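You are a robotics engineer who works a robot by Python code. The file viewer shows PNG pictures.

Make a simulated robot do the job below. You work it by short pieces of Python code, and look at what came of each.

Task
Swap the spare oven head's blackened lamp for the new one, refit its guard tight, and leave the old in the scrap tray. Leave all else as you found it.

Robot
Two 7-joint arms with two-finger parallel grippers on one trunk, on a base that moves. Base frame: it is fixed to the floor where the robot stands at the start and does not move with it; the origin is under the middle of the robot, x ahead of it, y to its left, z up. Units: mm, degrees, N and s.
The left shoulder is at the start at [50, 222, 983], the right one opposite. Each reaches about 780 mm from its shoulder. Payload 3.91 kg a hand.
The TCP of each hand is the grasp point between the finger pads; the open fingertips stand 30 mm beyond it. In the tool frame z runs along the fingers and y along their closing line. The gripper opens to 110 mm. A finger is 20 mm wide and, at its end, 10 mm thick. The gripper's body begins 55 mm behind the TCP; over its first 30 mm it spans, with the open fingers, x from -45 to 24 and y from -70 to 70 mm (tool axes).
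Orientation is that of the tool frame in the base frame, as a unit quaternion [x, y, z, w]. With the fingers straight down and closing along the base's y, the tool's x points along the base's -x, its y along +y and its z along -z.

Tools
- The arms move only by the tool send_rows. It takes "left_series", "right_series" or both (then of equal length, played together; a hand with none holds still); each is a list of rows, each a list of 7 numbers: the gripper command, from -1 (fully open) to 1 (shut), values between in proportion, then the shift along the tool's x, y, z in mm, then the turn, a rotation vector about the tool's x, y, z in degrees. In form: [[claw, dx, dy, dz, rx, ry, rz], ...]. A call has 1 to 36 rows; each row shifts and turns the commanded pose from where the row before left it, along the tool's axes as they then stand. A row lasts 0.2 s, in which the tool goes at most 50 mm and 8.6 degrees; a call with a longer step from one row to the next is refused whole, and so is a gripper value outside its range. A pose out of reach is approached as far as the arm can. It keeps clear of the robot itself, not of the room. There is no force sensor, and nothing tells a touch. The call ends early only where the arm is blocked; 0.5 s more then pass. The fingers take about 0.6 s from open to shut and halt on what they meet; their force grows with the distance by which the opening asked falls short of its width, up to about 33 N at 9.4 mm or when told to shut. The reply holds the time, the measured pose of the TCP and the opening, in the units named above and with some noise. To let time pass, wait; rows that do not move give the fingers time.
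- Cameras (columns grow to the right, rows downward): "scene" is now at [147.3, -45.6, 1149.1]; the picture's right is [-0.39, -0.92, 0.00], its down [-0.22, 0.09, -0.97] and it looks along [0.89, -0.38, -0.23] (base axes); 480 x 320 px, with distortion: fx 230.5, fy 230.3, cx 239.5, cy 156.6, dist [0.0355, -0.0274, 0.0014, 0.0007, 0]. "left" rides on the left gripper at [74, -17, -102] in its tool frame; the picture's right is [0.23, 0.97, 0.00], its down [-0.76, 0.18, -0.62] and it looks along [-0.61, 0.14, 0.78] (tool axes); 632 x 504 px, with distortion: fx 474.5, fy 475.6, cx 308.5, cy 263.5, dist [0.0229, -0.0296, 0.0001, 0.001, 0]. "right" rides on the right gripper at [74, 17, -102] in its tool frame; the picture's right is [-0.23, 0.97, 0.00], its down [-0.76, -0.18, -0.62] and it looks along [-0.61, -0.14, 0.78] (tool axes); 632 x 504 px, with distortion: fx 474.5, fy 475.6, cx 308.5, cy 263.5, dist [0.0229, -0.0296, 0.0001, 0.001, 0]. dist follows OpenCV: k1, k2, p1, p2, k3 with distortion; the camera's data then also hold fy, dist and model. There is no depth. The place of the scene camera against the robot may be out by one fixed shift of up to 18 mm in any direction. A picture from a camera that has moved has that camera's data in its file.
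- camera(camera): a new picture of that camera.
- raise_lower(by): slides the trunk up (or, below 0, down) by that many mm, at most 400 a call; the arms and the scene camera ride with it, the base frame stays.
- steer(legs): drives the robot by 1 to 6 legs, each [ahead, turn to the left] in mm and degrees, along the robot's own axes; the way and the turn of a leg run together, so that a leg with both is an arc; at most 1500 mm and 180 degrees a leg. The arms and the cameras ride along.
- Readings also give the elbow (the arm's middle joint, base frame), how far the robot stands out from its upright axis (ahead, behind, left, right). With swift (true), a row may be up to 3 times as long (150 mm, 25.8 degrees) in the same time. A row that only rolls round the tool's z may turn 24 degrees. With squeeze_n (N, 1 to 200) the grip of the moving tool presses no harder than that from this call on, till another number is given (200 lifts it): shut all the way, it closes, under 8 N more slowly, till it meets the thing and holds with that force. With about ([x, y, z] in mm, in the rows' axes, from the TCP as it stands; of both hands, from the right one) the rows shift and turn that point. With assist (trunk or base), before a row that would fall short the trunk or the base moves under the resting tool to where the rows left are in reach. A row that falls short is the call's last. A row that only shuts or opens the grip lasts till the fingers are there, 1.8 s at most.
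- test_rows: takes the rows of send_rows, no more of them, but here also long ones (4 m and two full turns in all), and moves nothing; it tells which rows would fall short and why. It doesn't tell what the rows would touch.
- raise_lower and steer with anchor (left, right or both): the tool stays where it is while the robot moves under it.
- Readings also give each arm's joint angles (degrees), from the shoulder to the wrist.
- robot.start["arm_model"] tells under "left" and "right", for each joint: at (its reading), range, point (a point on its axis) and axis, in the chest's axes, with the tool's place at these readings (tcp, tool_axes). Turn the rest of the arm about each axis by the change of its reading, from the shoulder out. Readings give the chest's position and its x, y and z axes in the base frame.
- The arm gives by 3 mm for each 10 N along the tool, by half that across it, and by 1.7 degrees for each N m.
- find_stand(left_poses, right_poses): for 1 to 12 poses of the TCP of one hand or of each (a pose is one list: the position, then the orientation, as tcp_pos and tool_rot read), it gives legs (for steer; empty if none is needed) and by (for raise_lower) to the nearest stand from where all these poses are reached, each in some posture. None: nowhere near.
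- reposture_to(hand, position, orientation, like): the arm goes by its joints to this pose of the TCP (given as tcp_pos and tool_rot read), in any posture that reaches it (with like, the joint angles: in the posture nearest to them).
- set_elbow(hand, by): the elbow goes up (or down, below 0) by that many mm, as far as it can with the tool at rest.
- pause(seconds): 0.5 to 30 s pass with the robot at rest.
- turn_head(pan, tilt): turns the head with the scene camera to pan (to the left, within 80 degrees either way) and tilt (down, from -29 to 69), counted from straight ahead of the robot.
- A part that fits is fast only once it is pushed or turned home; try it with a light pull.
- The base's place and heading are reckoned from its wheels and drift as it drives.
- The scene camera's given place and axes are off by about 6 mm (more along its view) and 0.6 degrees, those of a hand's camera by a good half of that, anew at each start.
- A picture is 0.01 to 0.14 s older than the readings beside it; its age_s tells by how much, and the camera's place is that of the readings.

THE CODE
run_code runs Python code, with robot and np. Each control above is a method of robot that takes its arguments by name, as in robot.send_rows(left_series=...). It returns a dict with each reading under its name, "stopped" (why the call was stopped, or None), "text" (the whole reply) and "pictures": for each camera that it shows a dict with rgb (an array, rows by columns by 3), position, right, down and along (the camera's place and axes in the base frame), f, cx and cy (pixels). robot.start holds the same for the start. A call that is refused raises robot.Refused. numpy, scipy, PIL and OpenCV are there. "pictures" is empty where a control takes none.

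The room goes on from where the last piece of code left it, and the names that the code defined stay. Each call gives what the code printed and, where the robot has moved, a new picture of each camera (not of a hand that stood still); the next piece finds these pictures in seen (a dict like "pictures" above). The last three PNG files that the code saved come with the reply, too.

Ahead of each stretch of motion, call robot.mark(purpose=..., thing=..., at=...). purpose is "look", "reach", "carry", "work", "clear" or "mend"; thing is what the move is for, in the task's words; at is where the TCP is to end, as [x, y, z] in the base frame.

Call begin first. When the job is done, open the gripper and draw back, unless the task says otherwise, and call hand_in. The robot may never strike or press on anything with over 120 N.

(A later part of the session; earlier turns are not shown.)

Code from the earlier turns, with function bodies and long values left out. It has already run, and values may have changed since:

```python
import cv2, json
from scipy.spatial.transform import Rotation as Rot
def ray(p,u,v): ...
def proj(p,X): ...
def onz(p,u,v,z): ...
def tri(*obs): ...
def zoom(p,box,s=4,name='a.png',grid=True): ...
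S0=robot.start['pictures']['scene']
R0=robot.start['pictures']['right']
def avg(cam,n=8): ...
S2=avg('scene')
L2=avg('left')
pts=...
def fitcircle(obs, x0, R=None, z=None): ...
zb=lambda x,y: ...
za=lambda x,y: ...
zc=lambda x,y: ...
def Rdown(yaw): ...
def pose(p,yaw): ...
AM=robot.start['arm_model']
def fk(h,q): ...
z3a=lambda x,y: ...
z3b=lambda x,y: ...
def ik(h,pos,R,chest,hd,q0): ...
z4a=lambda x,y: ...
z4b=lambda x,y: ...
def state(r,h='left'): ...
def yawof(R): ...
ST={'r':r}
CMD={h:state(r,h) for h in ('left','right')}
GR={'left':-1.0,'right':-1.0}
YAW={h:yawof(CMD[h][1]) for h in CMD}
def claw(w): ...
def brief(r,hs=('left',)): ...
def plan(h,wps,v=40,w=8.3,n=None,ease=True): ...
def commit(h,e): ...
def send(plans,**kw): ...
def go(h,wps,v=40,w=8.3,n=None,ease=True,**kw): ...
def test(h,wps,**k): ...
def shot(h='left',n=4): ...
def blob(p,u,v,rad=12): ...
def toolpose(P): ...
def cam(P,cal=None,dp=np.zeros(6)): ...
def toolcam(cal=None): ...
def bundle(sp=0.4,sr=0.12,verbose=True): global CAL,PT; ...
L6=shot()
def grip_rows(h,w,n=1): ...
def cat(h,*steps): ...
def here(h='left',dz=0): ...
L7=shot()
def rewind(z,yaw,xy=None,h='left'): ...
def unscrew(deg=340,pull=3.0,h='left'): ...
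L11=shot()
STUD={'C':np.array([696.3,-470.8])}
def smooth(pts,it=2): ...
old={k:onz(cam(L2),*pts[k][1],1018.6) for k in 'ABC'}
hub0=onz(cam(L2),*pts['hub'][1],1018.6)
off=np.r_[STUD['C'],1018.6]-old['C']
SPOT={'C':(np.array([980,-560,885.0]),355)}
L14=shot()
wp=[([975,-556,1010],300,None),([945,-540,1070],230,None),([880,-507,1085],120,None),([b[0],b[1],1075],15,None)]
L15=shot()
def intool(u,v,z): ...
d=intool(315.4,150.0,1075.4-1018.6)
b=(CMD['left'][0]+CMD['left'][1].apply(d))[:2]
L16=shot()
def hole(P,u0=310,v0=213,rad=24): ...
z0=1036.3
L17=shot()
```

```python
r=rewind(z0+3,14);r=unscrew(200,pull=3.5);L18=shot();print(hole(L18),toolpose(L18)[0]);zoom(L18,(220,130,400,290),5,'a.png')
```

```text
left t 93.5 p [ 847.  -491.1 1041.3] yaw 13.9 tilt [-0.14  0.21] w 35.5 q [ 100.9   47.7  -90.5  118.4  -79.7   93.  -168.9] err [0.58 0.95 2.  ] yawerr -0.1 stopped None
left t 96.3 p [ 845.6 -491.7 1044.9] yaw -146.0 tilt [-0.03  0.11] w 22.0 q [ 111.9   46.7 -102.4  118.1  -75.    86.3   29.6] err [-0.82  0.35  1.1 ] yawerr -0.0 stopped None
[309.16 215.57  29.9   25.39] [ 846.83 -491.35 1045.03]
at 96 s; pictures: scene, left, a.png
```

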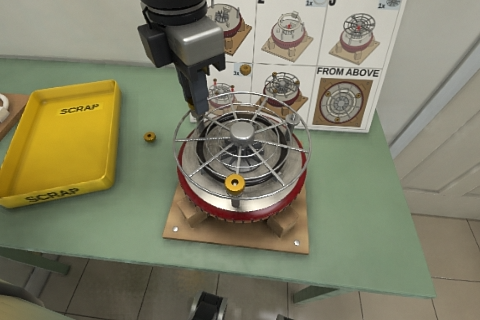

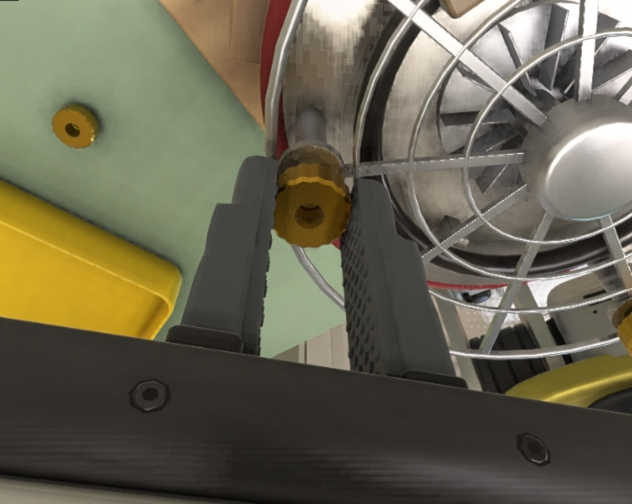

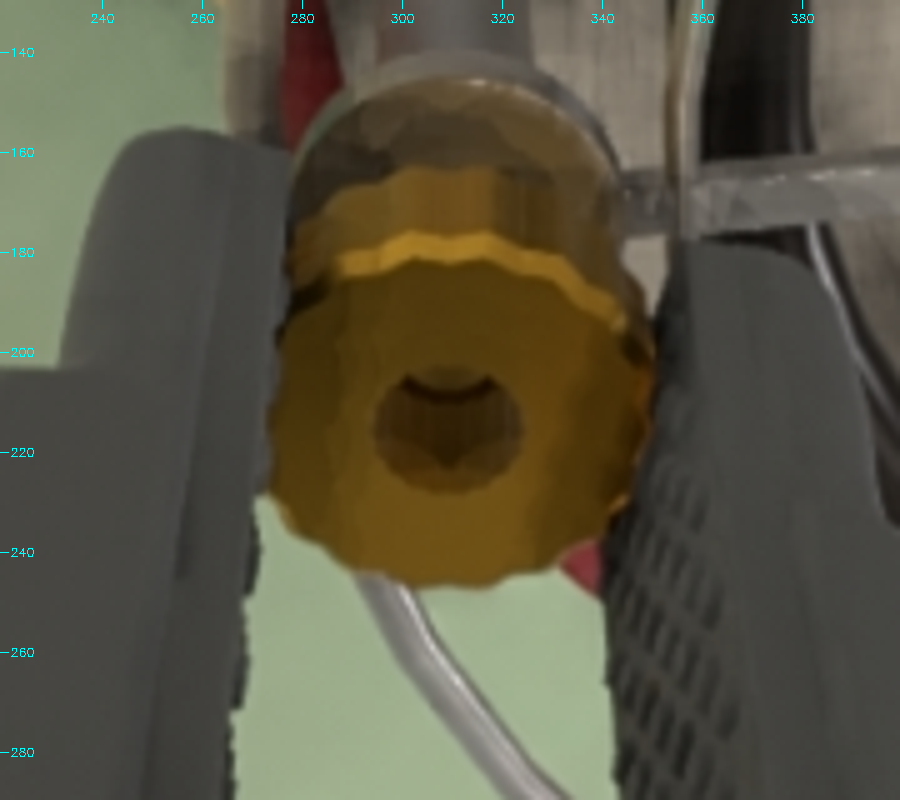

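```python
def put_nut(xy,yaw,zc,via):
    p0=here()
    pl=cat('left',lambda:plan('left',[([p0[0],p0[1],1064],None,None)],v=11,ease=False),
      lambda:plan('left',via+[([xy[0],xy[1],925],yaw,None)],v=32,w=20),
      lambda:plan('left',[([xy[0],xy[1],zc+8],None,None)],v=18,ease=False),
      lambda:plan('left',[([xy[0],xy[1],zc],None,None)],v=3,ease=False))
    return send({'left':pl},swift=True)
robot.mark(purpose='carry',thing='guard nut, back left',at=[975,-495,883])
r=put_nut([975,-495],40,881.3,[([875,-492,1078],180,None),([945,-494,1066],110,None),([972,-495,1010],55,None)])
L19=shot();print(hole(L19),toolpose(L19)[0])
```

```text
left t 100.4 p [ 976.5 -495.1  885. ] yaw 40.1 tilt [0. 0.] w 22.0 q [  86.2   71.6 -106.4  123.4 -102.4   74.1 -159.8] err [ 1.5 -0.1  3.7] yawerr 0.1 stopped None
[309.05 215.6   29.88  25.36] [ 974.79 -493.52  885.18]
at 100 s; pictures: scene, left
```

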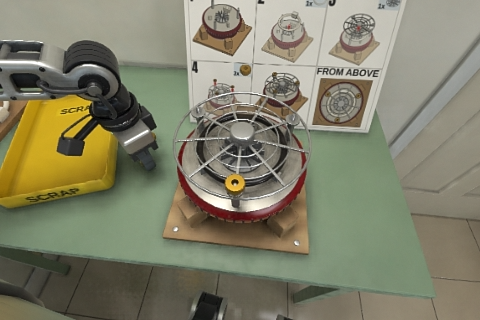

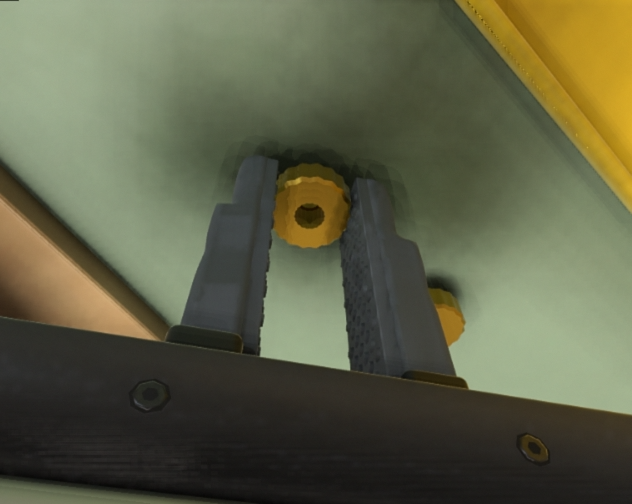

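```python
SPOT['B']=(np.array([975,-495,885.0]),40)
def let_go(z,w=42,up=930):
    p=here()
    return send({'left':cat('left',lambda:plan('left',[([p[0],p[1],z],None,None)],n=1),lambda:grip_rows('left',w),lambda:plan('left',[([p[0],p[1],up],None,None)],v=23,ease=False))})
robot.mark(purpose='clear',thing='guard nut, back left',at=[975,-495,930])
r=let_go(883.3)
L20=shot();print(hole(L20,312,144,18))
a=np.array([788.1,-351.5])
wp=[([968,-485,1010],38,None),([930,-455,1070],30,None),([850,-390,1085],12,None),([a[0],a[1],1075],-5,None)]
test('left',wp,v=35)
robot.mark(purpose='reach',thing='guard nut, front',at=[a[0],a[1],1037.5])
r=go('left',wp,v=35)
L21=shot();hA=hole(L21,312,150,20);print(hA);zoom(L21,(260,100,360,210),8,'b.png')
```

```text
left t 101.9 p [ 974.2 -494.9  933.2] yaw 39.9 tilt [-0.11 -0.04] w 42.2 q [  91.    73.7 -101.9  126.3  -96.2   81.1 -160.8] err [-0.8  0.1  3.2] yawerr -0.1 stopped None
[311.83 148.77  23.62  22.16]
every row is in reach
left t 104.6 p [ 788.  -351.  1079.4] yaw -5.0 tilt [ 0.1  -0.23] w 42.2 q [ 109.8   29.7  -85.2  132.4  -67.6   89.1 -155.5] err [-0.1  0.5  4.4] yawerr -0.0 stopped None
[312.51 153.41  24.51  22.92]
at 105 s; pictures: scene, left, b.png
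```

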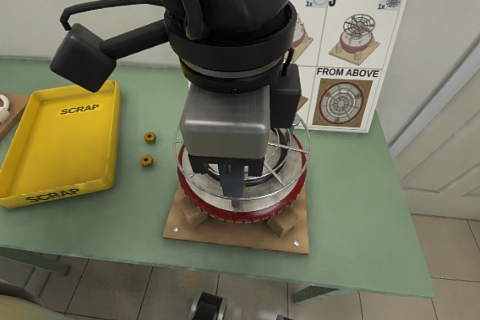

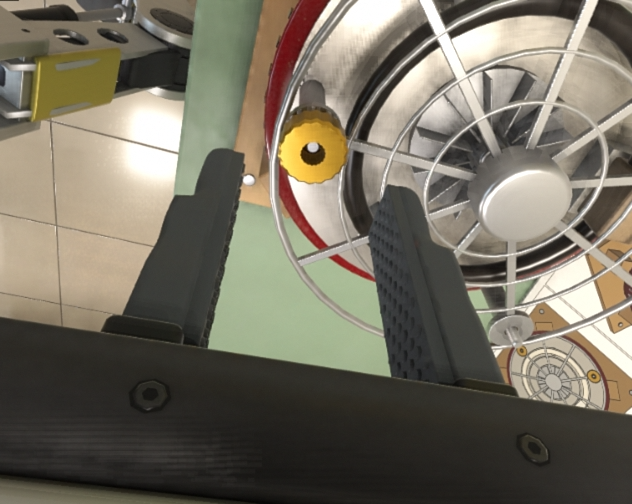

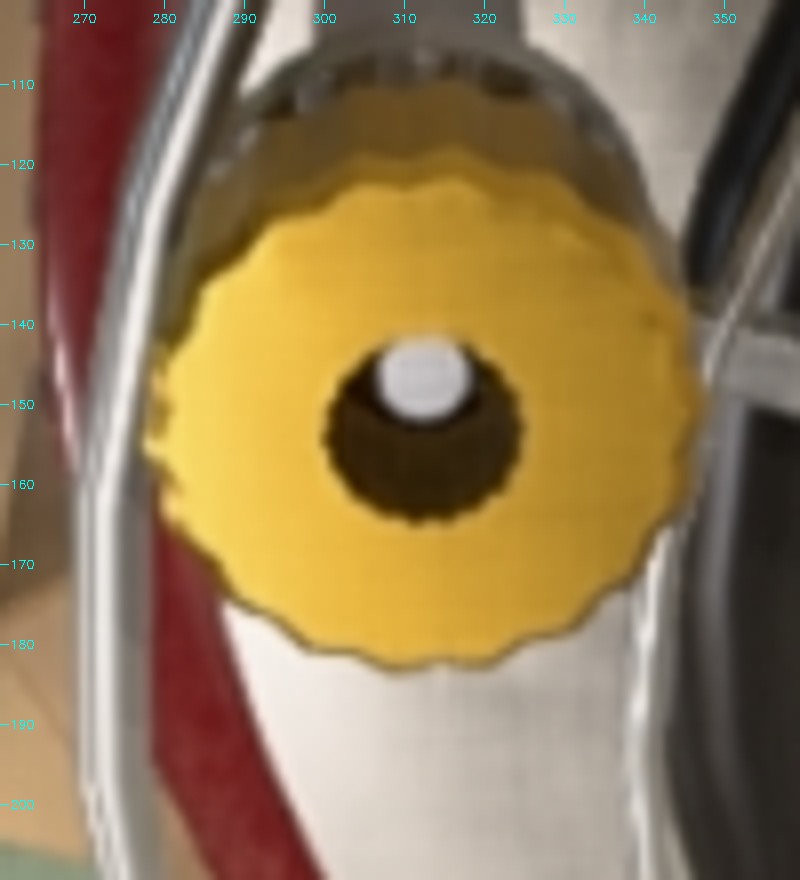

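```python
def meas(P): return (toolpose(P)[0]+P['tcp'][0])/2
def sync(P,h='left'):
    m=meas(P);print('sync',m-CMD[h][0]);CMD[h]=(m,CMD[h][1])
print(toolpose(L21)[0],toolpose(L20)[0]);sync(L21)
d=intool(hA[0],hA[1],CMD['left'][0][2]-1018.6);print(d)
a=(CMD['left'][0]+CMD['left'][1].apply(d))[:2];print(a)
r=go('left',[([a[0],a[1],1037.7],-16,42)],v=20)
L22=shot();print(hole(L22),toolpose(L22)[0]);zoom(L22,(220,130,400,290),5,'a.png')
```

```text
[ 789.08 -351.02 1077.38] [ 974.54 -492.24  932.29]
sync [0.44 0.49 3.39]
[ 0.28  1.06 59.79]
[ 788.73 -352.09]
left t 105.7 p [ 789.  -353.3 1035.7] yaw -15.9 tilt [-0.23  0.03] w 42.2 q [ 104.9   29.5  -89.7  134.6  -75.5   86.3 -164.9] err [ 0.27 -1.21 -2.  ] yawerr 0.1 stopped None
[307.64 213.63  30.38  25.73] [ 787.04 -351.64 1035.69]
at 106 s; pictures: scene, left, a.png
```

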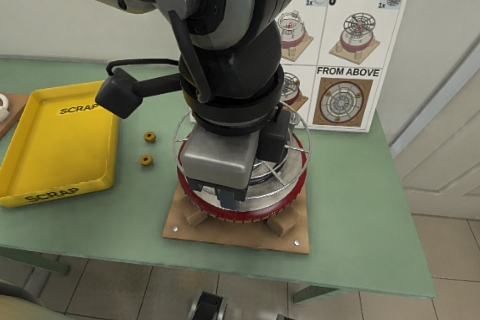

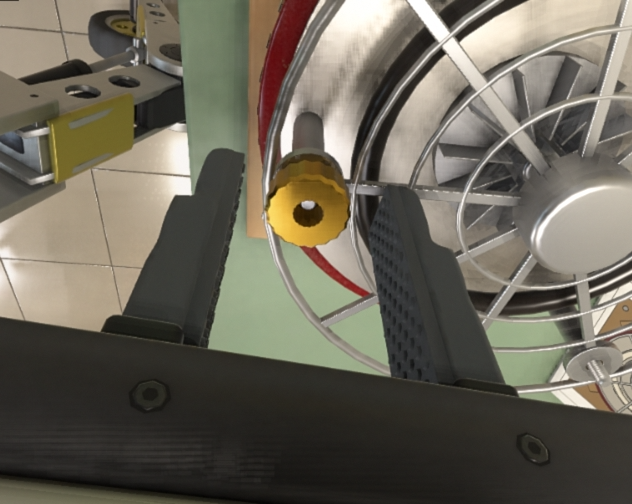

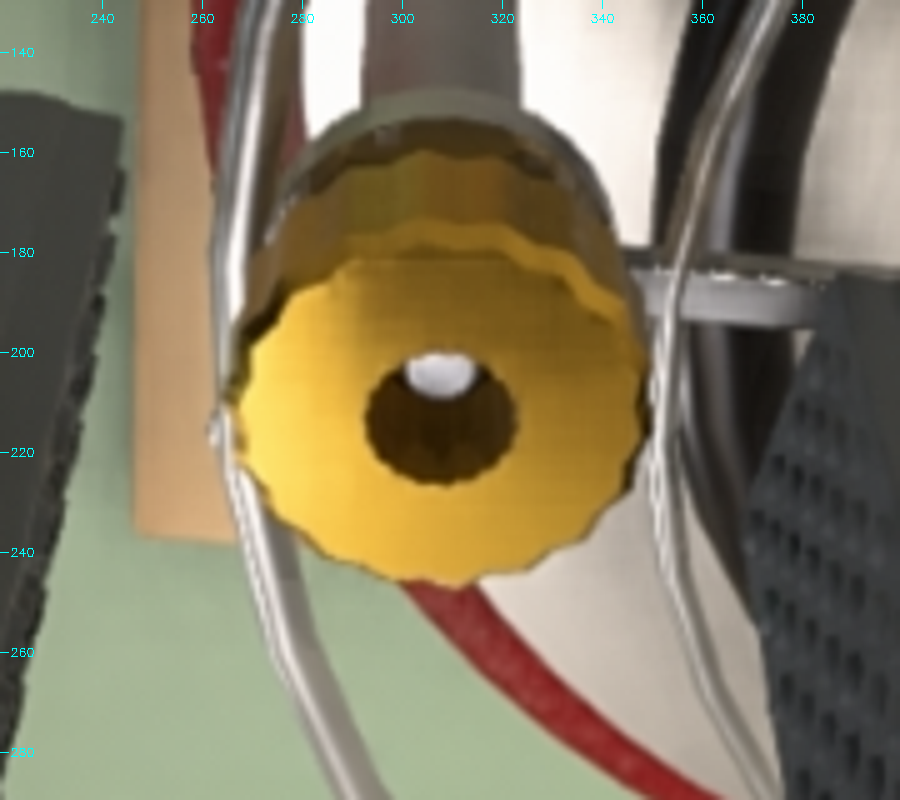

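```python
h_=hole(L22);d=intool(h_[0],h_[1],17.8);print(d)
a=(CMD['left'][0]+CMD['left'][1].apply(d)*0.85)[:2];STUD['A']=a.copy();print(a)
robot.mark(purpose='work',thing='guard nut, front',at=[a[0],a[1],1044])
z0=1038.7
r=send({'left':cat('left',lambda:plan('left',[([a[0],a[1],z0],None,30)],n=1),lambda:grip_rows('left',0),lambda:plan('left',[(here(dz=1.0),YAW['left']+340,None)],w=23.5))})
L23=shot();print(hole(L23),toolpose(L23)[0])
```

```text
[ 1.53 -0.89 17.8 ]
[ 790.19 -351.73]
left t 110.1 p [ 788.5 -352.9 1037.3] yaw -35.9 tilt [-0.25 -0.04] w 23.5 q [ 150.3   14.4 -128.8  134.9  -46.5   45.8  151.2] err [-1.69 -1.17 -2.4 ] yawerr 0.1 stopped None
[309.73 216.29  30.01  25.2 ] [ 788.38 -349.99 1037.84]
at 110 s; pictures: scene, left
```

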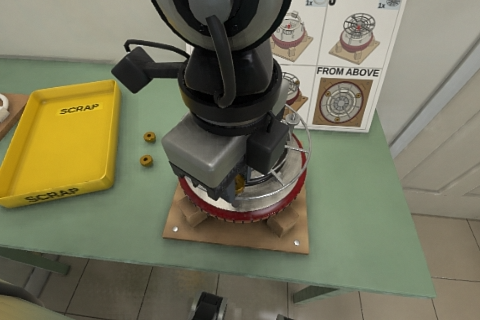

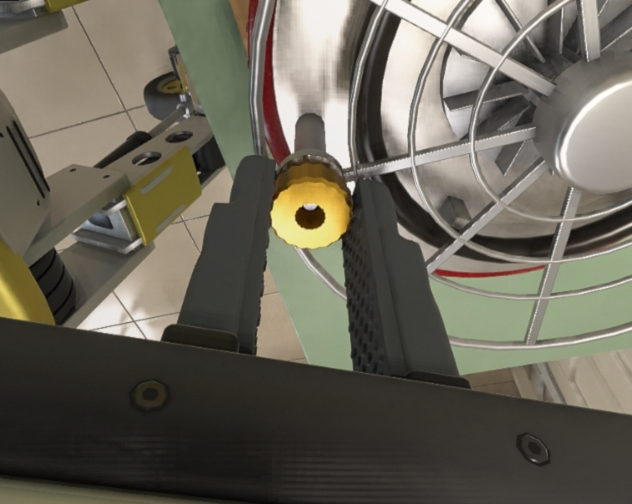

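```python
r=rewind(z0+1,-18);r=unscrew(350,pull=0);print(hole(shot()))
r=rewind(z0+2,-18);r=unscrew(350,pull=0);print(hole(shot()))
r=rewind(z0+3,-18);L24=shot();print(hole(L24),toolpose(L24)[0])
r=unscrew(160,pull=3.5);L25=shot();print(hole(L25),toolpose(L25)[0]);zoom(L25,(220,130,400,290),5,'a.png')
```

```text
left t 114.2 p [ 790.5 -351.4 1039.2] yaw -18.3 tilt [-0.09  0.13] w 35.5 q [ 104.5   29.9  -88.7  134.8  -75.    87.2 -167.3] err [ 0.31  0.33 -0.5 ] yawerr -0.3 stopped None
left t 118.2 p [ 789.9 -353.  1040.3] yaw -27.8 tilt [-0.14 -0.08] w 23.4 q [ 151.1   14.1 -129.2  134.9  -45.7   45.6  158.7] err [-0.29 -1.27 -0.4 ] yawerr 0.2 stopped None
[309.1  217.25  29.79  24.96]
left t 122.3 p [ 789.6 -352.1 1040.4] yaw -17.9 tilt [-0.1   0.13] w 36.0 q [ 103.7   29.7  -88.   134.6  -75.2   87.8 -166.9] err [-0.59 -0.37 -0.3 ] yawerr 0.1 stopped None
left t 126.3 p [ 790.2 -351.6 1041. ] yaw -27.8 tilt [-0.14 -0.08] w 22.0 q [ 150.1   15.2 -128.2  134.8  -46.9   46.9  159.6] err [ 0.01  0.13 -0.7 ] yawerr 0.2 stopped None
[309.04 216.3   29.84  24.98]
left t 130.6 p [ 790.6 -351.4 1040.8] yaw -18.2 tilt [-0.11  0.02] w 36.2 q [ 103.8   30.   -87.7  134.8  -75.1   87.9 -167.1] err [ 0.41  0.33 -0.9 ] yawerr -0.2 stopped None
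[310.04 217.1   29.75  24.91] [ 790.24 -350.56 1039.91]
left t 133.0 p [ 789.9 -352.9 1046.2] yaw 141.9 tilt [-0.54  0.19] w 23.2 q [ 119.8   29.1 -101.   134.6  -68.3   74.8  -11.5] err [-0.29 -1.17  0.  ] yawerr -0.1 stopped None
[308.66 217.41  29.82  25.6 ] [ 790.72 -352.06 1044.54]
at 133 s; pictures: scene, left, a.png
```

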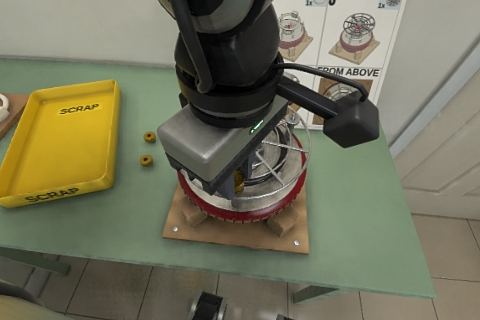

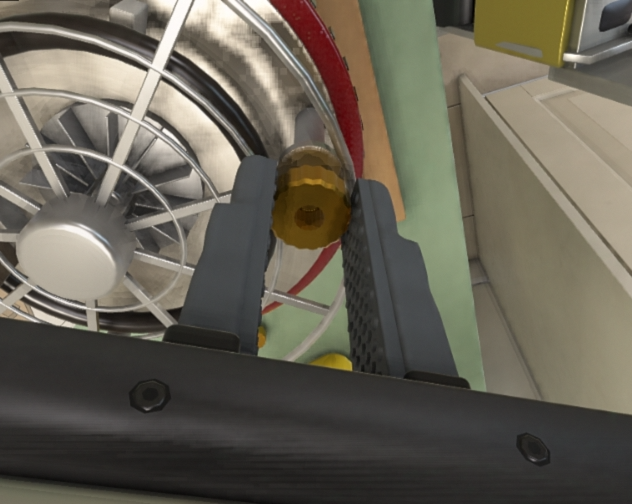

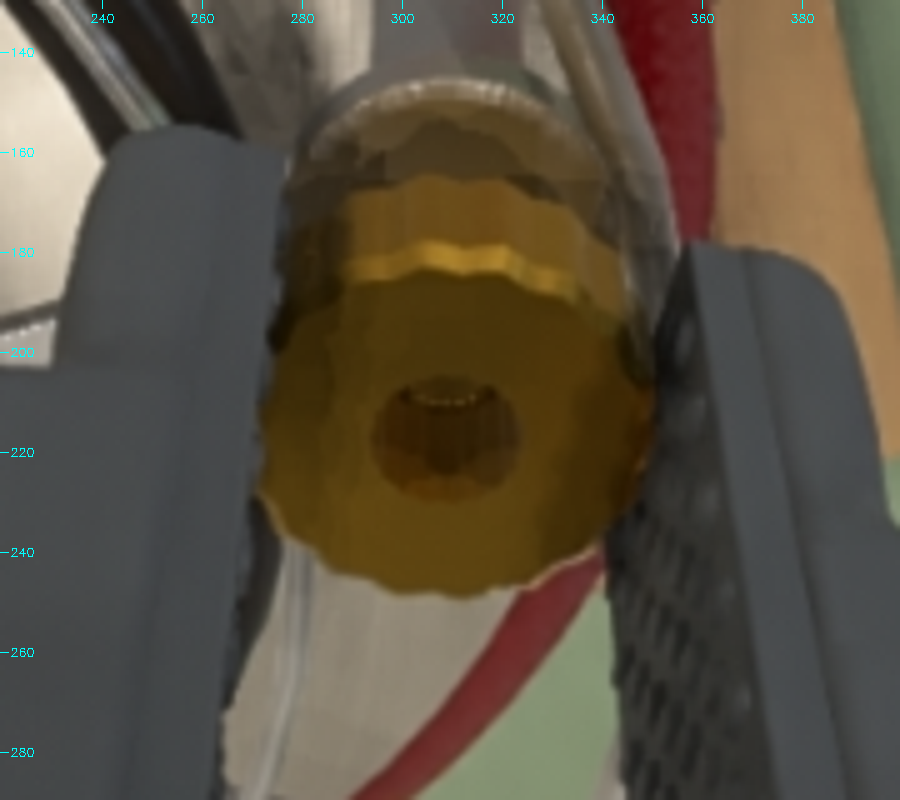

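```python
print('tray rim',onz(cam(L18),178,272,886),onz(cam(L18),0,182,886),onz(cam(L18),160,335,886))
print('tray rim L19',onz(cam(L19),470,0,886),onz(cam(L19),632,190,886))
S5=avg('scene',4)
print([onz(S5,*uv,886) for uv in [(107,176),(0,196),(117,80),(33,91)]],onz(S5,146,159,864),onz(S5,150,135.5,864))
test('left',[([790,-352,1064],None,None),([900,-380,1075],90,None),([985,-400,1000],45,None),([985,-400,885],35,None)])
```

```text
tray rim [1007.34 -453.34  886.  ] [1029.15 -570.25  886.  ] [1069.27 -423.56  886.  ]
tray rim L19 [1032.78 -463.6   886.  ] [1045.98 -521.67  886.  ]
[array([1023.36, -436.54,  886.  ]), array([1200.93, -400.17,  886.  ]), array([1084.62, -722.69,  886.  ]), array([1279.45, -684.66,  886.  ])] [ 969.86 -488.72  864.  ] [ 974.35 -552.68  864.  ]
left hand would fall short: row 9, 10, 11, 12, 13, 14, 15, 16, 17 (row 9: joint 4 at its end (1 is at the shoulder); short by 11.0 mm and 4.0 degrees; another posture of the arm reaches the last pose; with assist the robot looks for a place from which the rows are in reach)
at 133 s; pictures: scene
```

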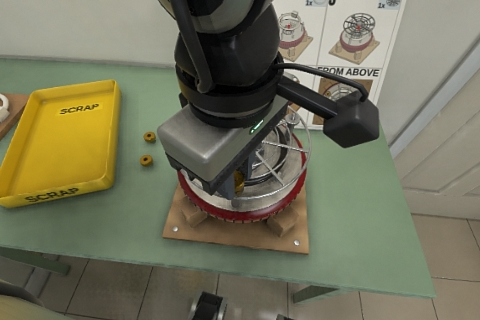

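```python
via=[([815,-390,1078],135,None),([950,-560,1070],85,None),([995,-615,1015],62,None)]
test('left',[([790,-352,1064],None,None)]+via+[([1000,-622,885],58,None)])
robot.mark(purpose='carry',thing='guard nut, front',at=[1000,-622,885])
r=put_nut([1000,-622],58,884,via)
L26=shot();print(hole(L26),toolpose(L26)[0])
```

```text
every row is in reach
left t 137.6 p [ 999.9 -622.8  885.8] yaw 57.9 tilt [ 0.06 -0.1 ] w 23.2 q [  90.1   60.7 -108.6   92.1  -90.9   71.4 -164.2] err [-0.1 -0.8  1.8] yawerr -0.1 stopped None
[308.78 217.66  29.97  25.17] [ 998.91 -622.35  885.36]
at 138 s; pictures: scene, left
```

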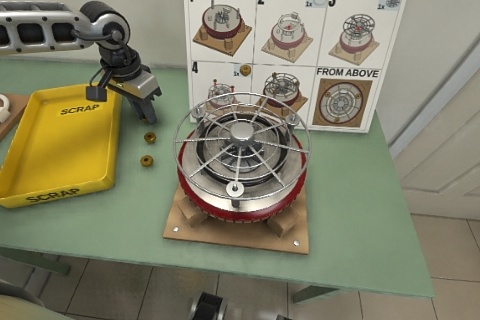

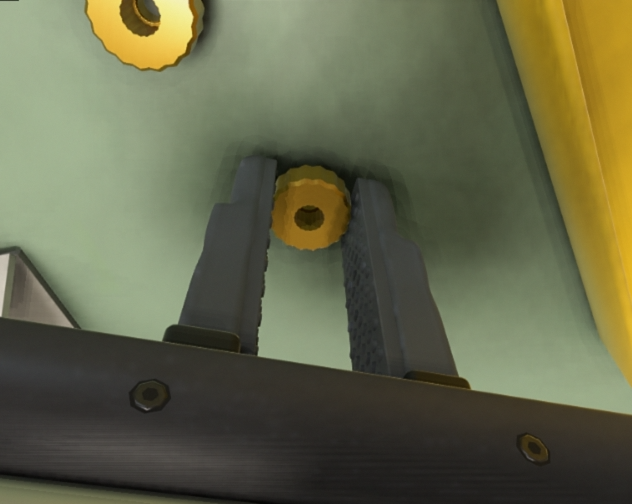

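```python
SPOT['A']=(np.array([1000,-622,885.0]),58)
robot.mark(purpose='clear',thing='guard nut, front',at=[1000,-622,930])
r=let_go(884.6)
L27=shot();print(hole(L27,312,146,18),toolpose(L27)[0])
CMD['right']=state(r,'right');YAW['right']=yawof(CMD['right'][1])
HUB=np.array([777.3,-437.6])
wpR=[([600,-370,1118],78,70),([740,-425,1105],82,52),([HUB[0],HUB[1],1080],82,52)]
wpL=[([1005,-610,1020],66,None),([1020,-560,1075],80,50)]
test('right',wpR);test('left',wpL)
robot.mark(purpose='reach',thing='guard',at=[HUB[0],HUB[1],1035])
pr=plan('right',wpR,v=40)
r=send({'right':pr,'left':plan('left',wpL,n=len(pr[0])-3)})
R1=shot('right');zoom(R1,(150,60,480,300),4,'a.png')
```

```text
left t 138.9 p [1001.5 -623.3  929.3] yaw 57.9 tilt [0. 0.] w 42.1 q [  94.5   62.5 -106.    94.4  -88.9   77.8 -164.3] err [ 1.5 -1.3 -0.7] yawerr -0.1 stopped None
[307.84 152.52  23.97  22.44] [ 998.86 -621.37  927.8 ]
right hand would fall short: row 9, 10, 11, 12, 13, 14 (row 9: joint 1, 2 at its end (1 is at the shoulder); short by 8.0 mm and 0.0 degrees; another posture of the arm reaches the last pose; with assist the robot looks for a place from which the rows are in reach)
every row is in reach
right t 141.4 p [ 621.4 -377.9 1115.7] yaw 78.6 tilt [0.02 0.16] w 66.1 q [-65.5 146.7  91.2 117.6 115.  -93.4  80.4] err [-155.9   59.7   35.7] yawerr -3.4 stopped None
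left t 141.4 p [1015.9 -576.9 1055.3] yaw 75.5 tilt [ 0.07 -0.09] w 47.1 q [ 111.5   70.6 -101.6  105.9  -81.    96.3 -143.1] err [ -4.1 -16.9 -19.7] yawerr -4.5 stopped None
time: 141.4
left_tcp_pos: [1015.9, -576.9, 1055.3]
left_tool_rot: [0.791, 0.612, 0.0, 0.001]
left_width: 47.1
left_joint angles: [111.5, 70.6, -101.6, 105.9, -81.0, 96.3, -143.1]
left_elbow: [1226.2, -383.5, 1209.6]
right_tcp_pos: [621.4, -377.9, 1115.7]
right_tool_rot: [0.774, 0.634, 0.001, -0.001]
right_width: 66.1
right_joint angles: [-65.5, 146.7, 91.2, 117.6, 115.0, -93.4, 80.4]
right_elbow: [359.9, -258.2, 1283.5]
right hand out of reach, approached as far as the arm can: row 9 (row 9: joint 1, 2 at its end (1 is at the shoulder); short by 8.0 mm and 0.0 degrees)
left joints allow a turn about the tool's z of: [20.0, -310.0]
right joints allow a turn about the tool's z of: [90.0, -250.0]
trunk travel left (down, up): [-413.0, 70.0]
robot x, y, heading: [795.1, -88.6, -106.3]
stands out: [453.0, 293.0, 560.0, 426.0]
chest position: [794.5, -87.9, 1172.6]
chest axes: [[-0.2807, -0.9598, 0.0001], [0.9598, -0.2807, 0.0002], [-0.0001, 0.0002, 1.0]]
head pan, tilt: [15.0, 54.9]
at 141 s; pictures: scene, right, left, a.png
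```

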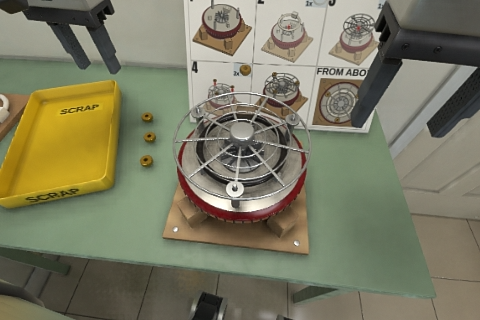

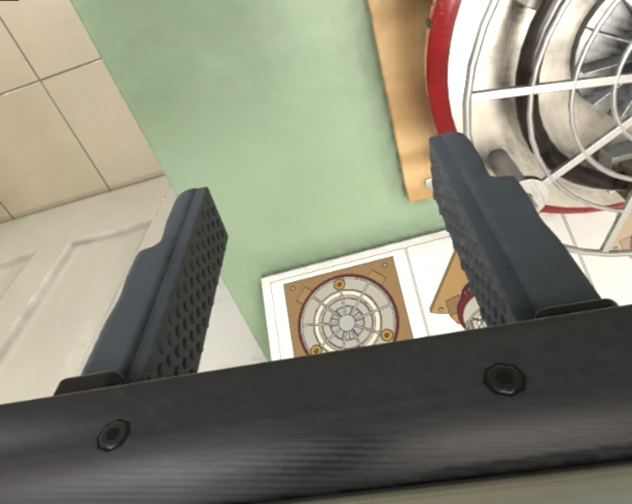

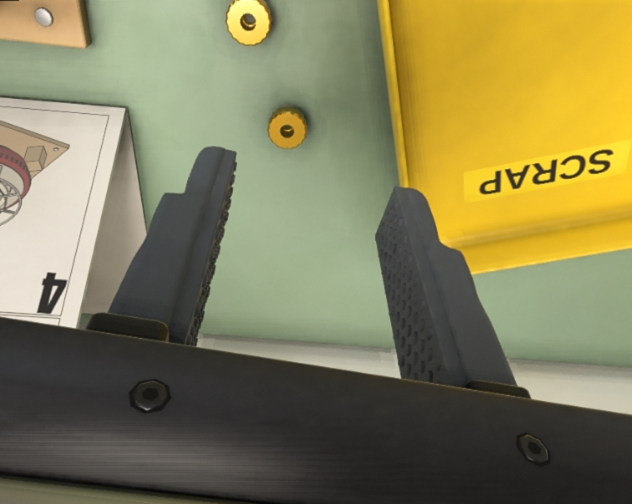

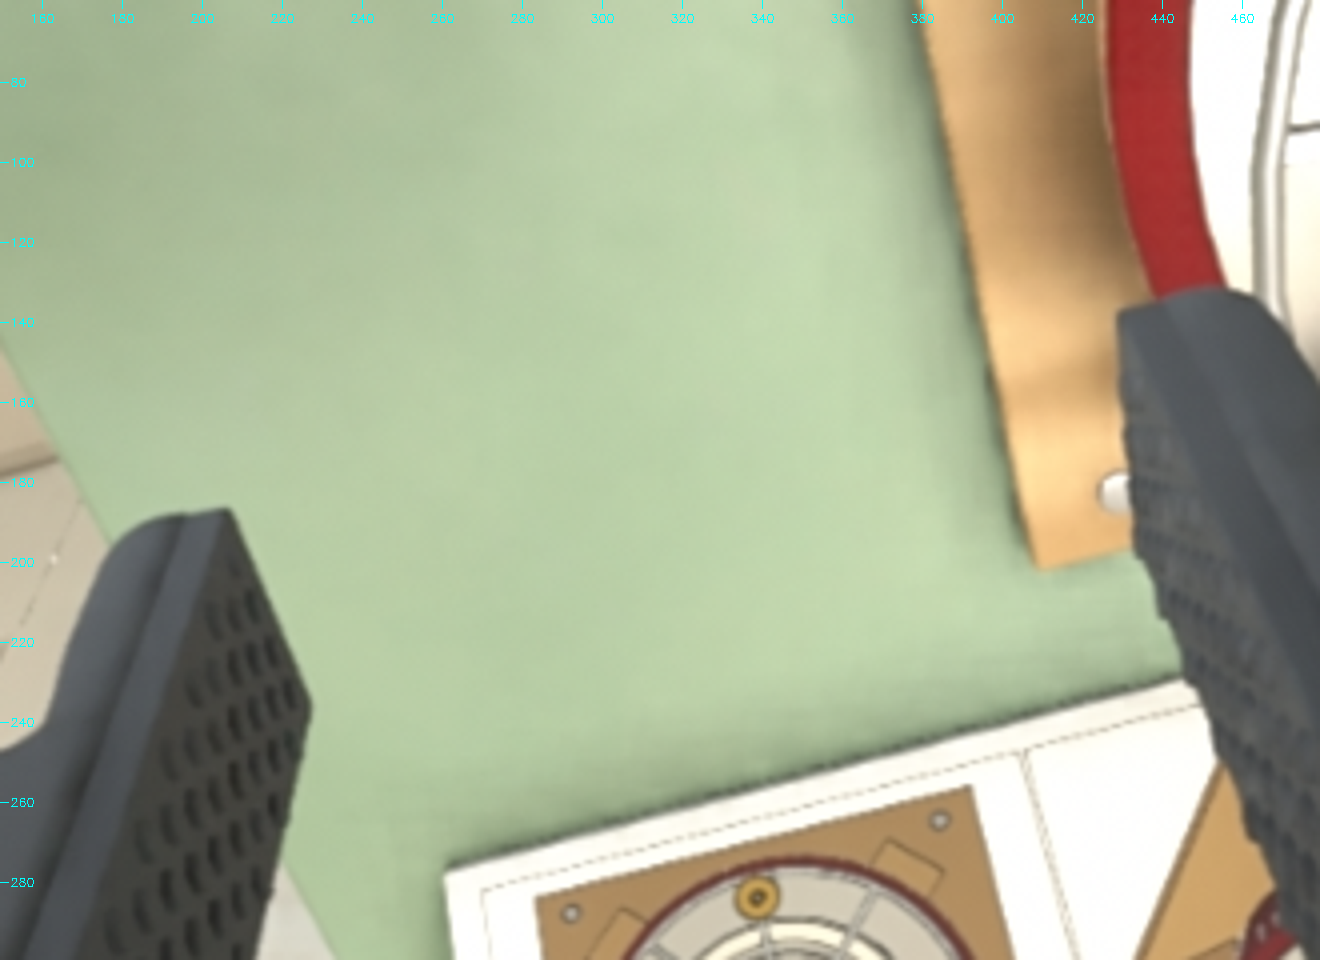

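```python
for h in ('left','right'):
    p,R=state(r,h);y=yawof(R);CMD[h]=(p,Rdown(y));YAW[h]=y;GR[h]=claw(r[h+'_width'])
print(YAW)
chest=np.array(r['chest position']);hd=-106.3;Rch=Rot.from_euler('z',hd,degrees=True).as_matrix()
qr=np.array(r['right_joint angles'])
def W(h,q):
    t,R_,P=fk(h,q);return Rch@t+chest,Rch@R_,[Rch@p+chest for p in P]
print(W('right',qr)[0])
rng=np.random.default_rng(0);rg=np.array(AM['right']['range']);sols=[]
for tgt,yw in [([HUB[0],HUB[1],1100],82)]:
  for i in range(120):
    q,e=ik('right',tgt,Rdown(yw),chest,hd,rng.uniform(rg[:,0],rg[:,1]))
    if e<1:
        path=np.array([W('right',qr+(q-qr)*s)[0] for s in np.linspace(0,1,21)])
        l=np.linspace(path[0],path[-1],50);dev=max(np.min(np.linalg.norm(l-p,axis=1)) for p in path)
        sols.append((dev,q,path[:,2].min(),np.min(np.minimum(q-rg[:,0],rg[:,1]-q)),W('right',q)[2][3]))
sols.sort(key=lambda s:s[0])
for s in sols[:25]: print('%.0f'%s[0],s[1].round(),'zmin %.0f margin %.0f'%s[2:4],s[4].round())
```

```text
{'left': np.float64(75.4584843310887), 'right': np.float64(78.64325900146702)}
[ 621.29 -378.8  1115.79]
250 [ 147.  -11. -126.   92.  156.  -62.   56.] zmin 1100 margin 8 [ 588. -255. 1409.]
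269 [ 135.   -4. -114.   92.  138.  -70.   68.] zmin 1100 margin 19 [ 545. -290. 1377.]
276 [ 130.   -2. -108.   92.  131.  -74.   73.] zmin 1100 margin 21 [ 531. -304. 1359.]
293 [116.   1. -94.  92. 116. -86.  81.] zmin 1090 margin 24 [ 507. -336. 1301.]
293 [116.   1. -94.  92. 116. -86.  81.] zmin 1089 margin 24 [ 507. -336. 1301.]
297 [113.   1. -91.  92. 113. -89.  82.] zmin 1083 margin 24 [ 505. -342. 1287.]
298 [112.   1. -90.  92. 112. -90.  83.] zmin 1081 margin 24 [ 505. -343. 1284.]
303 [109.   1. -87.  92. 109. -93.  84.] zmin 1074 margin 22 [ 504. -348. 1270.]
303 [108.   1. -86.  92. 109. -93.  84.] zmin 1073 margin 22 [ 503. -349. 1268.]
310 [104.   0. -81.  92. 104. -98.  85.] zmin 1060 margin 17 [ 504. -356. 1246.]
335 [  88.   -5.  -65.   92.   88. -115.   87.] zmin 1015 margin 0 [ 524. -369. 1169.]
335 [  88.   -5.  -65.   92.   88. -115.   87.] zmin 1015 margin 0 [ 524. -369. 1169.]
335 [  88.   -5.  -65.   92.   88. -115.   87.] zmin 1015 margin 0 [ 524. -369. 1169.]
335 [  88.   -5.  -65.   92.   88. -115.   87.] zmin 1015 margin 0 [ 524. -369. 1169.]
335 [  88.   -5.  -65.   92.   88. -115.   87.] zmin 1015 margin 0 [ 524. -369. 1169.]
335 [  88.   -5.  -65.   92.   88. -115.   87.] zmin 1015 margin 0 [ 524. -369. 1169.]
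335 [  88.   -5.  -65.   92.   88. -115.   87.] zmin 1015 margin 0 [ 524. -369. 1169.]
335 [  88.   -5.  -65.   92.   88. -115.   87.] zmin 1015 margin 0 [ 524. -369. 1169.]
335 [  88.   -5.  -65.   92.   88. -115.   87.] zmin 1015 margin 0 [ 524. -369. 1169.]
335 [  88.   -5.  -65.   92.   88. -115.   87.] zmin 1015 margin 0 [ 524. -369. 1169.]
335 [  88.   -5.  -65.   92.   88. -115.   87.] zmin 1015 margin 0 [ 524. -369. 1169.]
335 [  88.   -5.  -65.   92.   88. -115.   87.] zmin 1015 margin 0 [ 524. -369. 1169.]
335 [  88.   -5.  -65.   92.   88. -115.   87.] zmin 1015 margin 0 [ 524. -369. 1169.]
335 [  88.   -5.  -65.   92.   88. -115.   87.] zmin 1015 margin 0 [ 524. -369. 1169.]
335 [  88.   -5.  -65.   92.   88. -115.   87.] zmin 1015 margin 0 [ 524. -369. 1169.]
at 141 s; pictures: none, as the robot has not moved
```

```python
print('card top',tri((S2,240.5,70),(S0,337.5,110))[0],tri((S2,415,71),(S0,464,117.5))[0])
for q in (sols[0][1],sols[2][1],sols[3][1]):
    print(q.round())
    for s in np.linspace(0,1,11):
        t,R_,P=W('right',qr+(q-qr)*s);print('  ',t.round(),'z',R_[:,2].round(2),'wrist',P[5].round(),'elb',P[3].round())
```

```text
card top [ 885.45 -797.39 1113.48] [ 446.39 -737.8  1112.82]
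[ 147.  -11. -126.   92.  156.  -62.   56.]
   [ 621. -379. 1116.] z [-0.  0. -1.] wrist [ 622. -379. 1306.] elb [ 360. -259. 1281.]
   [ 509. -387. 1150.] z [-0.02 -0.07 -1.  ] wrist [ 512. -374. 1340.] elb [ 321. -159. 1318.]
   [ 421. -364. 1173.] z [ 0.14 -0.19 -0.97] wrist [ 395. -328. 1358.] elb [ 296.  -64. 1296.]
   [ 378. -347. 1168.] z [ 0.39 -0.35 -0.85] wrist [ 305. -280. 1330.] elb [ 281.  -10. 1230.]
   [ 388. -363. 1153.] z [ 0.65 -0.44 -0.62] wrist [ 265. -280. 1271.] elb [ 275.  -18. 1150.]
   [ 452. -405. 1159.] z [ 0.86 -0.35 -0.37] wrist [ 289. -340. 1230.] elb [ 279.  -84. 1097.]
   [ 560. -437. 1189.] z [ 0.96 -0.1  -0.25] wrist [ 377. -419. 1238.] elb [ 299. -179. 1096.]
   [ 684. -430. 1213.] z [ 0.92  0.18 -0.35] wrist [ 509. -464. 1278.] elb [ 341. -266. 1153.]
   [ 785. -399. 1192.] z [ 0.73  0.33 -0.6 ] wrist [ 646. -462. 1306.] elb [ 406. -313. 1246.]
   [ 821. -392. 1134.] z [ 0.41  0.26 -0.87] wrist [ 743. -442. 1300.] elb [ 492. -307. 1343.]
   [ 777. -438. 1100.] z [ 0.  0. -1.] wrist [ 777. -438. 1290.] elb [ 588. -255. 1409.]
[ 130.   -2. -108.   92.  131.  -74.   73.]
   [ 621. -379. 1116.] z [-0.  0. -1.] wrist [ 622. -379. 1306.] elb [ 360. -259. 1281.]
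   [ 508. -391. 1148.] z [-0.05 -0.08 -1.  ] wrist [ 518. -376. 1338.] elb [ 322. -166. 1316.]
   [ 414. -370. 1171.] z [ 0.04 -0.18 -0.98] wrist [ 407. -336. 1358.] elb [ 298.  -75. 1300.]
   [ 359. -346. 1163.] z [ 0.23 -0.31 -0.92] wrist [ 316. -287. 1338.] elb [ 283.  -17. 1242.]
   [ 353. -353. 1136.] z [ 0.47 -0.42 -0.78] wrist [ 265. -274. 1284.] elb [ 276.  -11. 1167.]
   [ 400. -393. 1120.] z [ 0.69 -0.41 -0.6 ] wrist [ 269. -316. 1234.] elb [ 277.  -58. 1104.]
   [ 491. -440. 1133.] z [ 0.84 -0.26 -0.47] wrist [ 331. -392. 1222.] elb [ 291. -142. 1083.]
   [ 608. -459. 1159.] z [ 0.87 -0.03 -0.49] wrist [ 443. -455. 1253.] elb [ 322. -233. 1112.]
   [ 716. -445. 1165.] z [ 0.73  0.15 -0.67] wrist [ 578. -474. 1292.] elb [ 374. -300. 1185.]
   [ 780. -426. 1136.] z [ 0.42  0.17 -0.89] wrist [ 700. -457. 1306.] elb [ 445. -325. 1277.]
   [ 777. -438. 1100.] z [-0.  0. -1.] wrist [ 777. -438. 1290.] elb [ 531. -304. 1359.]
[116.   1. -94.  92. 116. -86.  81.]
   [ 621. -379. 1116.] z [-0.  0. -1.] wrist [ 622. -379. 1306.] elb [ 360. -259. 1281.]
   [ 507. -393. 1147.] z [-0.08 -0.08 -0.99] wrist [ 521. -378. 1336.] elb [ 322. -170. 1313.]
   [ 408. -371. 1169.] z [-0.03 -0.16 -0.99] wrist [ 413. -341. 1356.] elb [ 297.  -83. 1299.]
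   [ 346. -342. 1158.] z [ 0.13 -0.26 -0.96] wrist [ 322. -293. 1340.] elb [ 283.  -23. 1246.]
   [ 331. -340. 1124.] z [ 0.34 -0.36 -0.87] wrist [ 266. -272. 1289.] elb [ 276.   -8. 1172.]
   [ 366. -375. 1095.] z [ 0.57 -0.38 -0.73] wrist [ 258. -303. 1234.] elb [ 278.  -45. 1105.]
   [ 445. -426. 1092.] z [ 0.74 -0.28 -0.61] wrist [ 305. -373. 1209.] elb [ 291. -120. 1070.]
   [ 554. -462. 1114.] z [ 0.79 -0.09 -0.6 ] wrist [ 403. -444. 1228.] elb [ 319. -211. 1081.]
   [ 665. -464. 1133.] z [ 0.69  0.08 -0.72] wrist [ 535. -479. 1270.] elb [ 365. -289. 1135.]
   [ 748. -445. 1127.] z [ 0.41  0.13 -0.9 ] wrist [ 670. -469. 1299.] elb [ 428. -334. 1216.]
   [ 777. -438. 1100.] z [ 0. -0. -1.] wrist [ 777. -438. 1290.] elb [ 507. -336. 1301.]
at 141 s; pictures: none, as the robot has not moved
```

```python
robot.mark(purpose='reach',thing='guard',at=[HUB[0],HUB[1],1110])
try:
    r=robot.reposture_to(hand='right',position=[HUB[0],HUB[1],1110],orientation=list(Rdown(82).as_quat()),like=[125,0,-103,92,126,-78,76]);ST['r']=r
    CMD['right']=(np.array([HUB[0],HUB[1],1110.]),Rdown(82));YAW['right']=82
    print(r['text'])
except robot.Refused as e: print('refused',e)
```

```text
refused it found no way there; nothing moved
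at 141 s; pictures: scene
```

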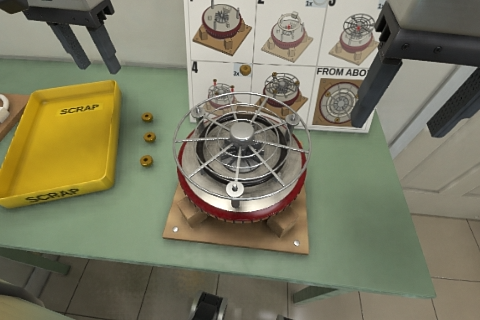

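```python
for like in ([147,-11,-126,92,156,-62,56],None):
    try:
        kw={} if like is None else {'like':like}
        r=robot.reposture_to(hand='right',position=[HUB[0],HUB[1],1110],orientation=list(Rdown(82).as_quat()),**kw);ST['r']=r
        CMD['right']=(np.array([HUB[0],HUB[1],1110.]),Rdown(82));YAW['right']=82
        print(r['text']);break
    except robot.Refused as e: print('refused',e)
```

```text
refused it found no way there; nothing moved
refused it found no way there; nothing moved
at 141 s; pictures: scene
```

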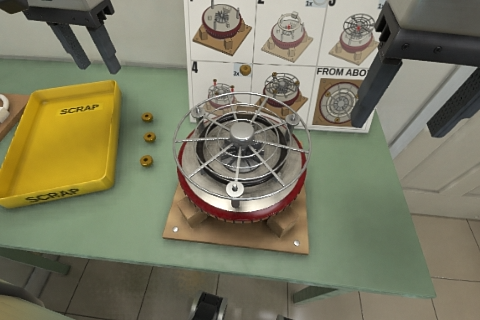

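```python
res=[]
hub_=np.array([HUB[0],HUB[1],1080])
for x in (420,460,500,540,580):
  for y in (-330,-380,-430):
    for z in (1110,1160):
      for q0 in ([60,60,-50,110,110,-90,40],[90,40,-70,110,115,-90,50],[120,40,-100,110,130,-70,50],[30,80,-10,110,115,-95,40]):
        q,e=ik('right',[x,y,z],Rdown(80),chest,hd,np.array(q0,float))
        if e>1 or q[1]>85: continue
        path=np.array([W('right',qr+(q-qr)*s)[0] for s in np.linspace(0,1,15)])
        l=np.linspace(path[0],path[-1],30);dev=max(np.min(np.linalg.norm(l-p,axis=1)) for p in path)
        L=np.linalg.norm(np.diff(path,axis=0),axis=1).sum()+np.linalg.norm(hub_-path[-1])
        res.append((L,dev,min(path[0,2],path[-1,2])-path[:,2].min(),(x,y,z),q,np.min(np.minimum(q-rg[:,0],rg[:,1]-q))))
ok=sorted([s for s in res if s[1]<185 and s[2]<40],key=lambda s:s[0])
for s in ok[:15]: print('L %.0f dev %.0f sink %.0f'%s[:3],s[3],s[4].round(),'margin %.0f'%s[5])
```

```text
L 750 dev 175 sink 0 (540, -330, 1110) [ 132.   52. -108.  129.  120.  -88.   66.] margin 15
L 758 dev 173 sink 0 (540, -330, 1160) [ 137.   51. -104.  123.  127.  -94.   64.] margin 21
L 760 dev 180 sink 10 (540, -330, 1110) [ 101.   52.  -73.  129.  112. -105.   75.] margin 10
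L 771 dev 178 sink 0 (540, -330, 1160) [ 108.   50.  -70.  123.  119. -110.   75.] margin 5
L 772 dev 183 sink 17 (540, -330, 1110) [  87.   48.  -57.  129.  109. -115.   78.] margin 0
L 773 dev 183 sink 17 (540, -330, 1110) [  87.   48.  -57.  129.  109. -115.   79.] margin 0
L 778 dev 181 sink 0 (540, -330, 1160) [ 100.   48.  -61.  123.  118. -115.   78.] margin 0
L 778 dev 181 sink 0 (540, -330, 1160) [ 100.   48.  -61.  123.  118. -115.   78.] margin 0
L 782 dev 153 sink 7 (500, -330, 1110) [ 131.   60. -107.  128.  117.  -93.   59.] margin 16
L 786 dev 155 sink 11 (500, -330, 1110) [  99.   59.  -71.  128.  111. -108.   66.] margin 7
L 791 dev 156 sink 14 (500, -330, 1110) [  86.   56.  -57.  128.  108. -115.   69.] margin 0
L 791 dev 156 sink 14 (500, -330, 1110) [  86.   56.  -57.  128.  108. -115.   69.] margin 0
L 793 dev 149 sink 0 (500, -330, 1160) [ 136.   57. -104.  122.  124.  -99.   58.] margin 16
L 797 dev 153 sink 0 (500, -330, 1160) [ 105.   56.  -69.  122.  117. -113.   67.] margin 2
L 799 dev 154 sink 0 (500, -330, 1160) [ 102.   56.  -65.  122.  117. -115.   68.] margin 0
at 141 s; pictures: none, as the robot has not moved
```

```python
robot.mark(purpose='mend',thing='guard',at=[525,-330,1125])
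for tg,like in (([525,-330,1125],[122,55,-97,126,119,-94,64]),([490,-330,1125],[120,60,-97,126,117,-96,60])):
    try:
        r=robot.reposture_to(hand='right',position=tg,orientation=list(Rdown(80).as_quat()),like=like);ST['r']=r
        CMD['right']=(np.array(tg,float),Rdown(80));YAW['right']=80
        print(r['text']);break
    except robot.Refused as e: print('refused',e)
wpR=[([735,-420,1105],82,52),([HUB[0],HUB[1],1080],82,52)]
test('right',wpR)
```

```text
time: 147.9
left_tcp_pos: [1015.6, -575.5, 1056.0]
left_tool_rot: [0.791, 0.612, 0.0, 0.0]
left_width: 47.1
left_joint angles: [112.5, 70.4, -102.9, 105.8, -80.7, 95.9, -143.2]
left_elbow: [1225.4, -380.0, 1214.6]
right_tcp_pos: [525.5, -330.5, 1125.2]
right_tool_rot: [0.766, 0.643, 0.0, 0.001]
right_width: 66.1
right_joint angles: [121.4, 55.8, -92.5, 127.0, 118.2, -97.8, 66.5]
right_elbow: [296.4, -156.8, 1266.0]
trunk travel left (down, up): [-413.0, 70.0]
robot x, y, heading: [795.1, -88.6, -106.3]
stands out: [454.0, 293.0, 561.0, 516.0]
chest position: [794.9, -87.6, 1170.7]
chest axes: [[-0.2806, -0.9598, 0.0], [0.9598, -0.2806, -0.0001], [0.0001, 0.0, 1.0]]
head pan, tilt: [15.0, 54.9]
every row is in reach
at 148 s; pictures: scene, right
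```

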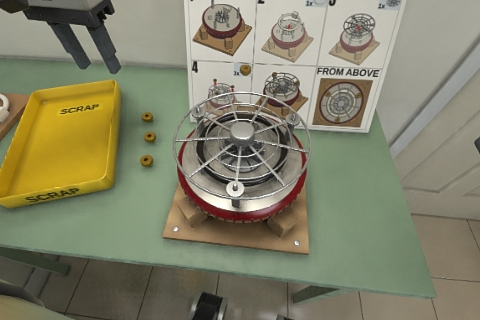

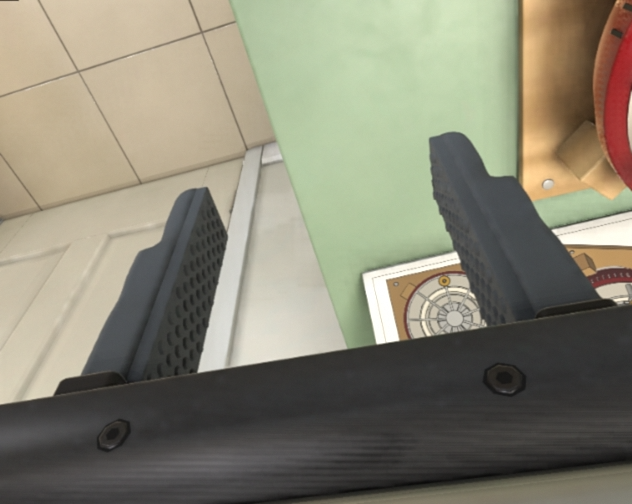

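```python
R2_=shot('right')
p,R=state(robot.start,'right');print(R.inv().apply(R0['position']-p),R.inv().as_matrix()@np.c_[R0['right'],R0['down'],R0['along']]*100)
E0R=np.array([74.3,16.6,-101.6]);RE0R=Rot.from_matrix(np.array([[-22.66,-76.19,-60.67],[97.4,-17.75,-14.1],[0.02,-62.3,78.22]])/100)
CALR=np.zeros(6)
def toolposeR(P):
    Rc=Rot.from_matrix(np.c_[P['right'],P['down'],P['along']]);Rt=Rc*RE0R.inv();return P['position']-Rt.apply(E0R),Rt
def toolcamR(cal=None):
    cal=CALR if cal is None else cal
    Rc=(Rot.from_rotvec(np.radians(cal[3:]))*RE0R).as_matrix()
    q=dict(R0);q.update(position=E0R+cal[:3],right=Rc[:,0],down=Rc[:,1],along=Rc[:,2]);return q
def camR(P):
    a,b=toolposeR(P);t=toolcamR();q=dict(P);q.update(position=a+b.apply(t['position']),right=b.apply(t['right']),down=b.apply(t['down']),along=b.apply(t['along']));return q
ST3={'A':np.array([789.2,-351.3]),'B':np.array([846.8,-491.0]),'C':np.array([696.7,-470.4])}
HUB=np.mean(list(ST3.values()),0);print(HUB)
for y in (22,50,82,110,142):
    print(y,{k:proj(toolcamR(),Rdown(y).inv().apply(np.r_[v-HUB,1002-1036]))[0].round() for k,v in ST3.items()})
zoom(R0,(110,190,190,270),8,'a.png');zoom(R0,(490,100,570,200),8,'b.png')
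```

```text
[  73.57   17.35 -101.6 ] [[-22.86 -76.13 -60.67]
 [ 97.35 -17.92 -14.2 ]
 [ -0.06 -62.31  78.22]]
[ 777.57 -437.57]
22 {'A': array([ 23., 110.]), 'B': array([572., -32.]), 'C': array([356., 359.])}
50 {'A': array([ 57., -36.]), 'B': array([600., 115.]), 'C': array([259., 358.])}
82 {'A': array([ 217., -166.]), 'B': array([547., 248.]), 'C': array([152., 318.])}
110 {'A': array([ 415., -163.]), 'B': array([465., 321.]), 'C': array([ 72., 244.])}
142 {'A': array([570., -31.]), 'B': array([357., 359.]), 'C': array([ 22., 109.])}
at 148 s; pictures: a.png, b.png
```

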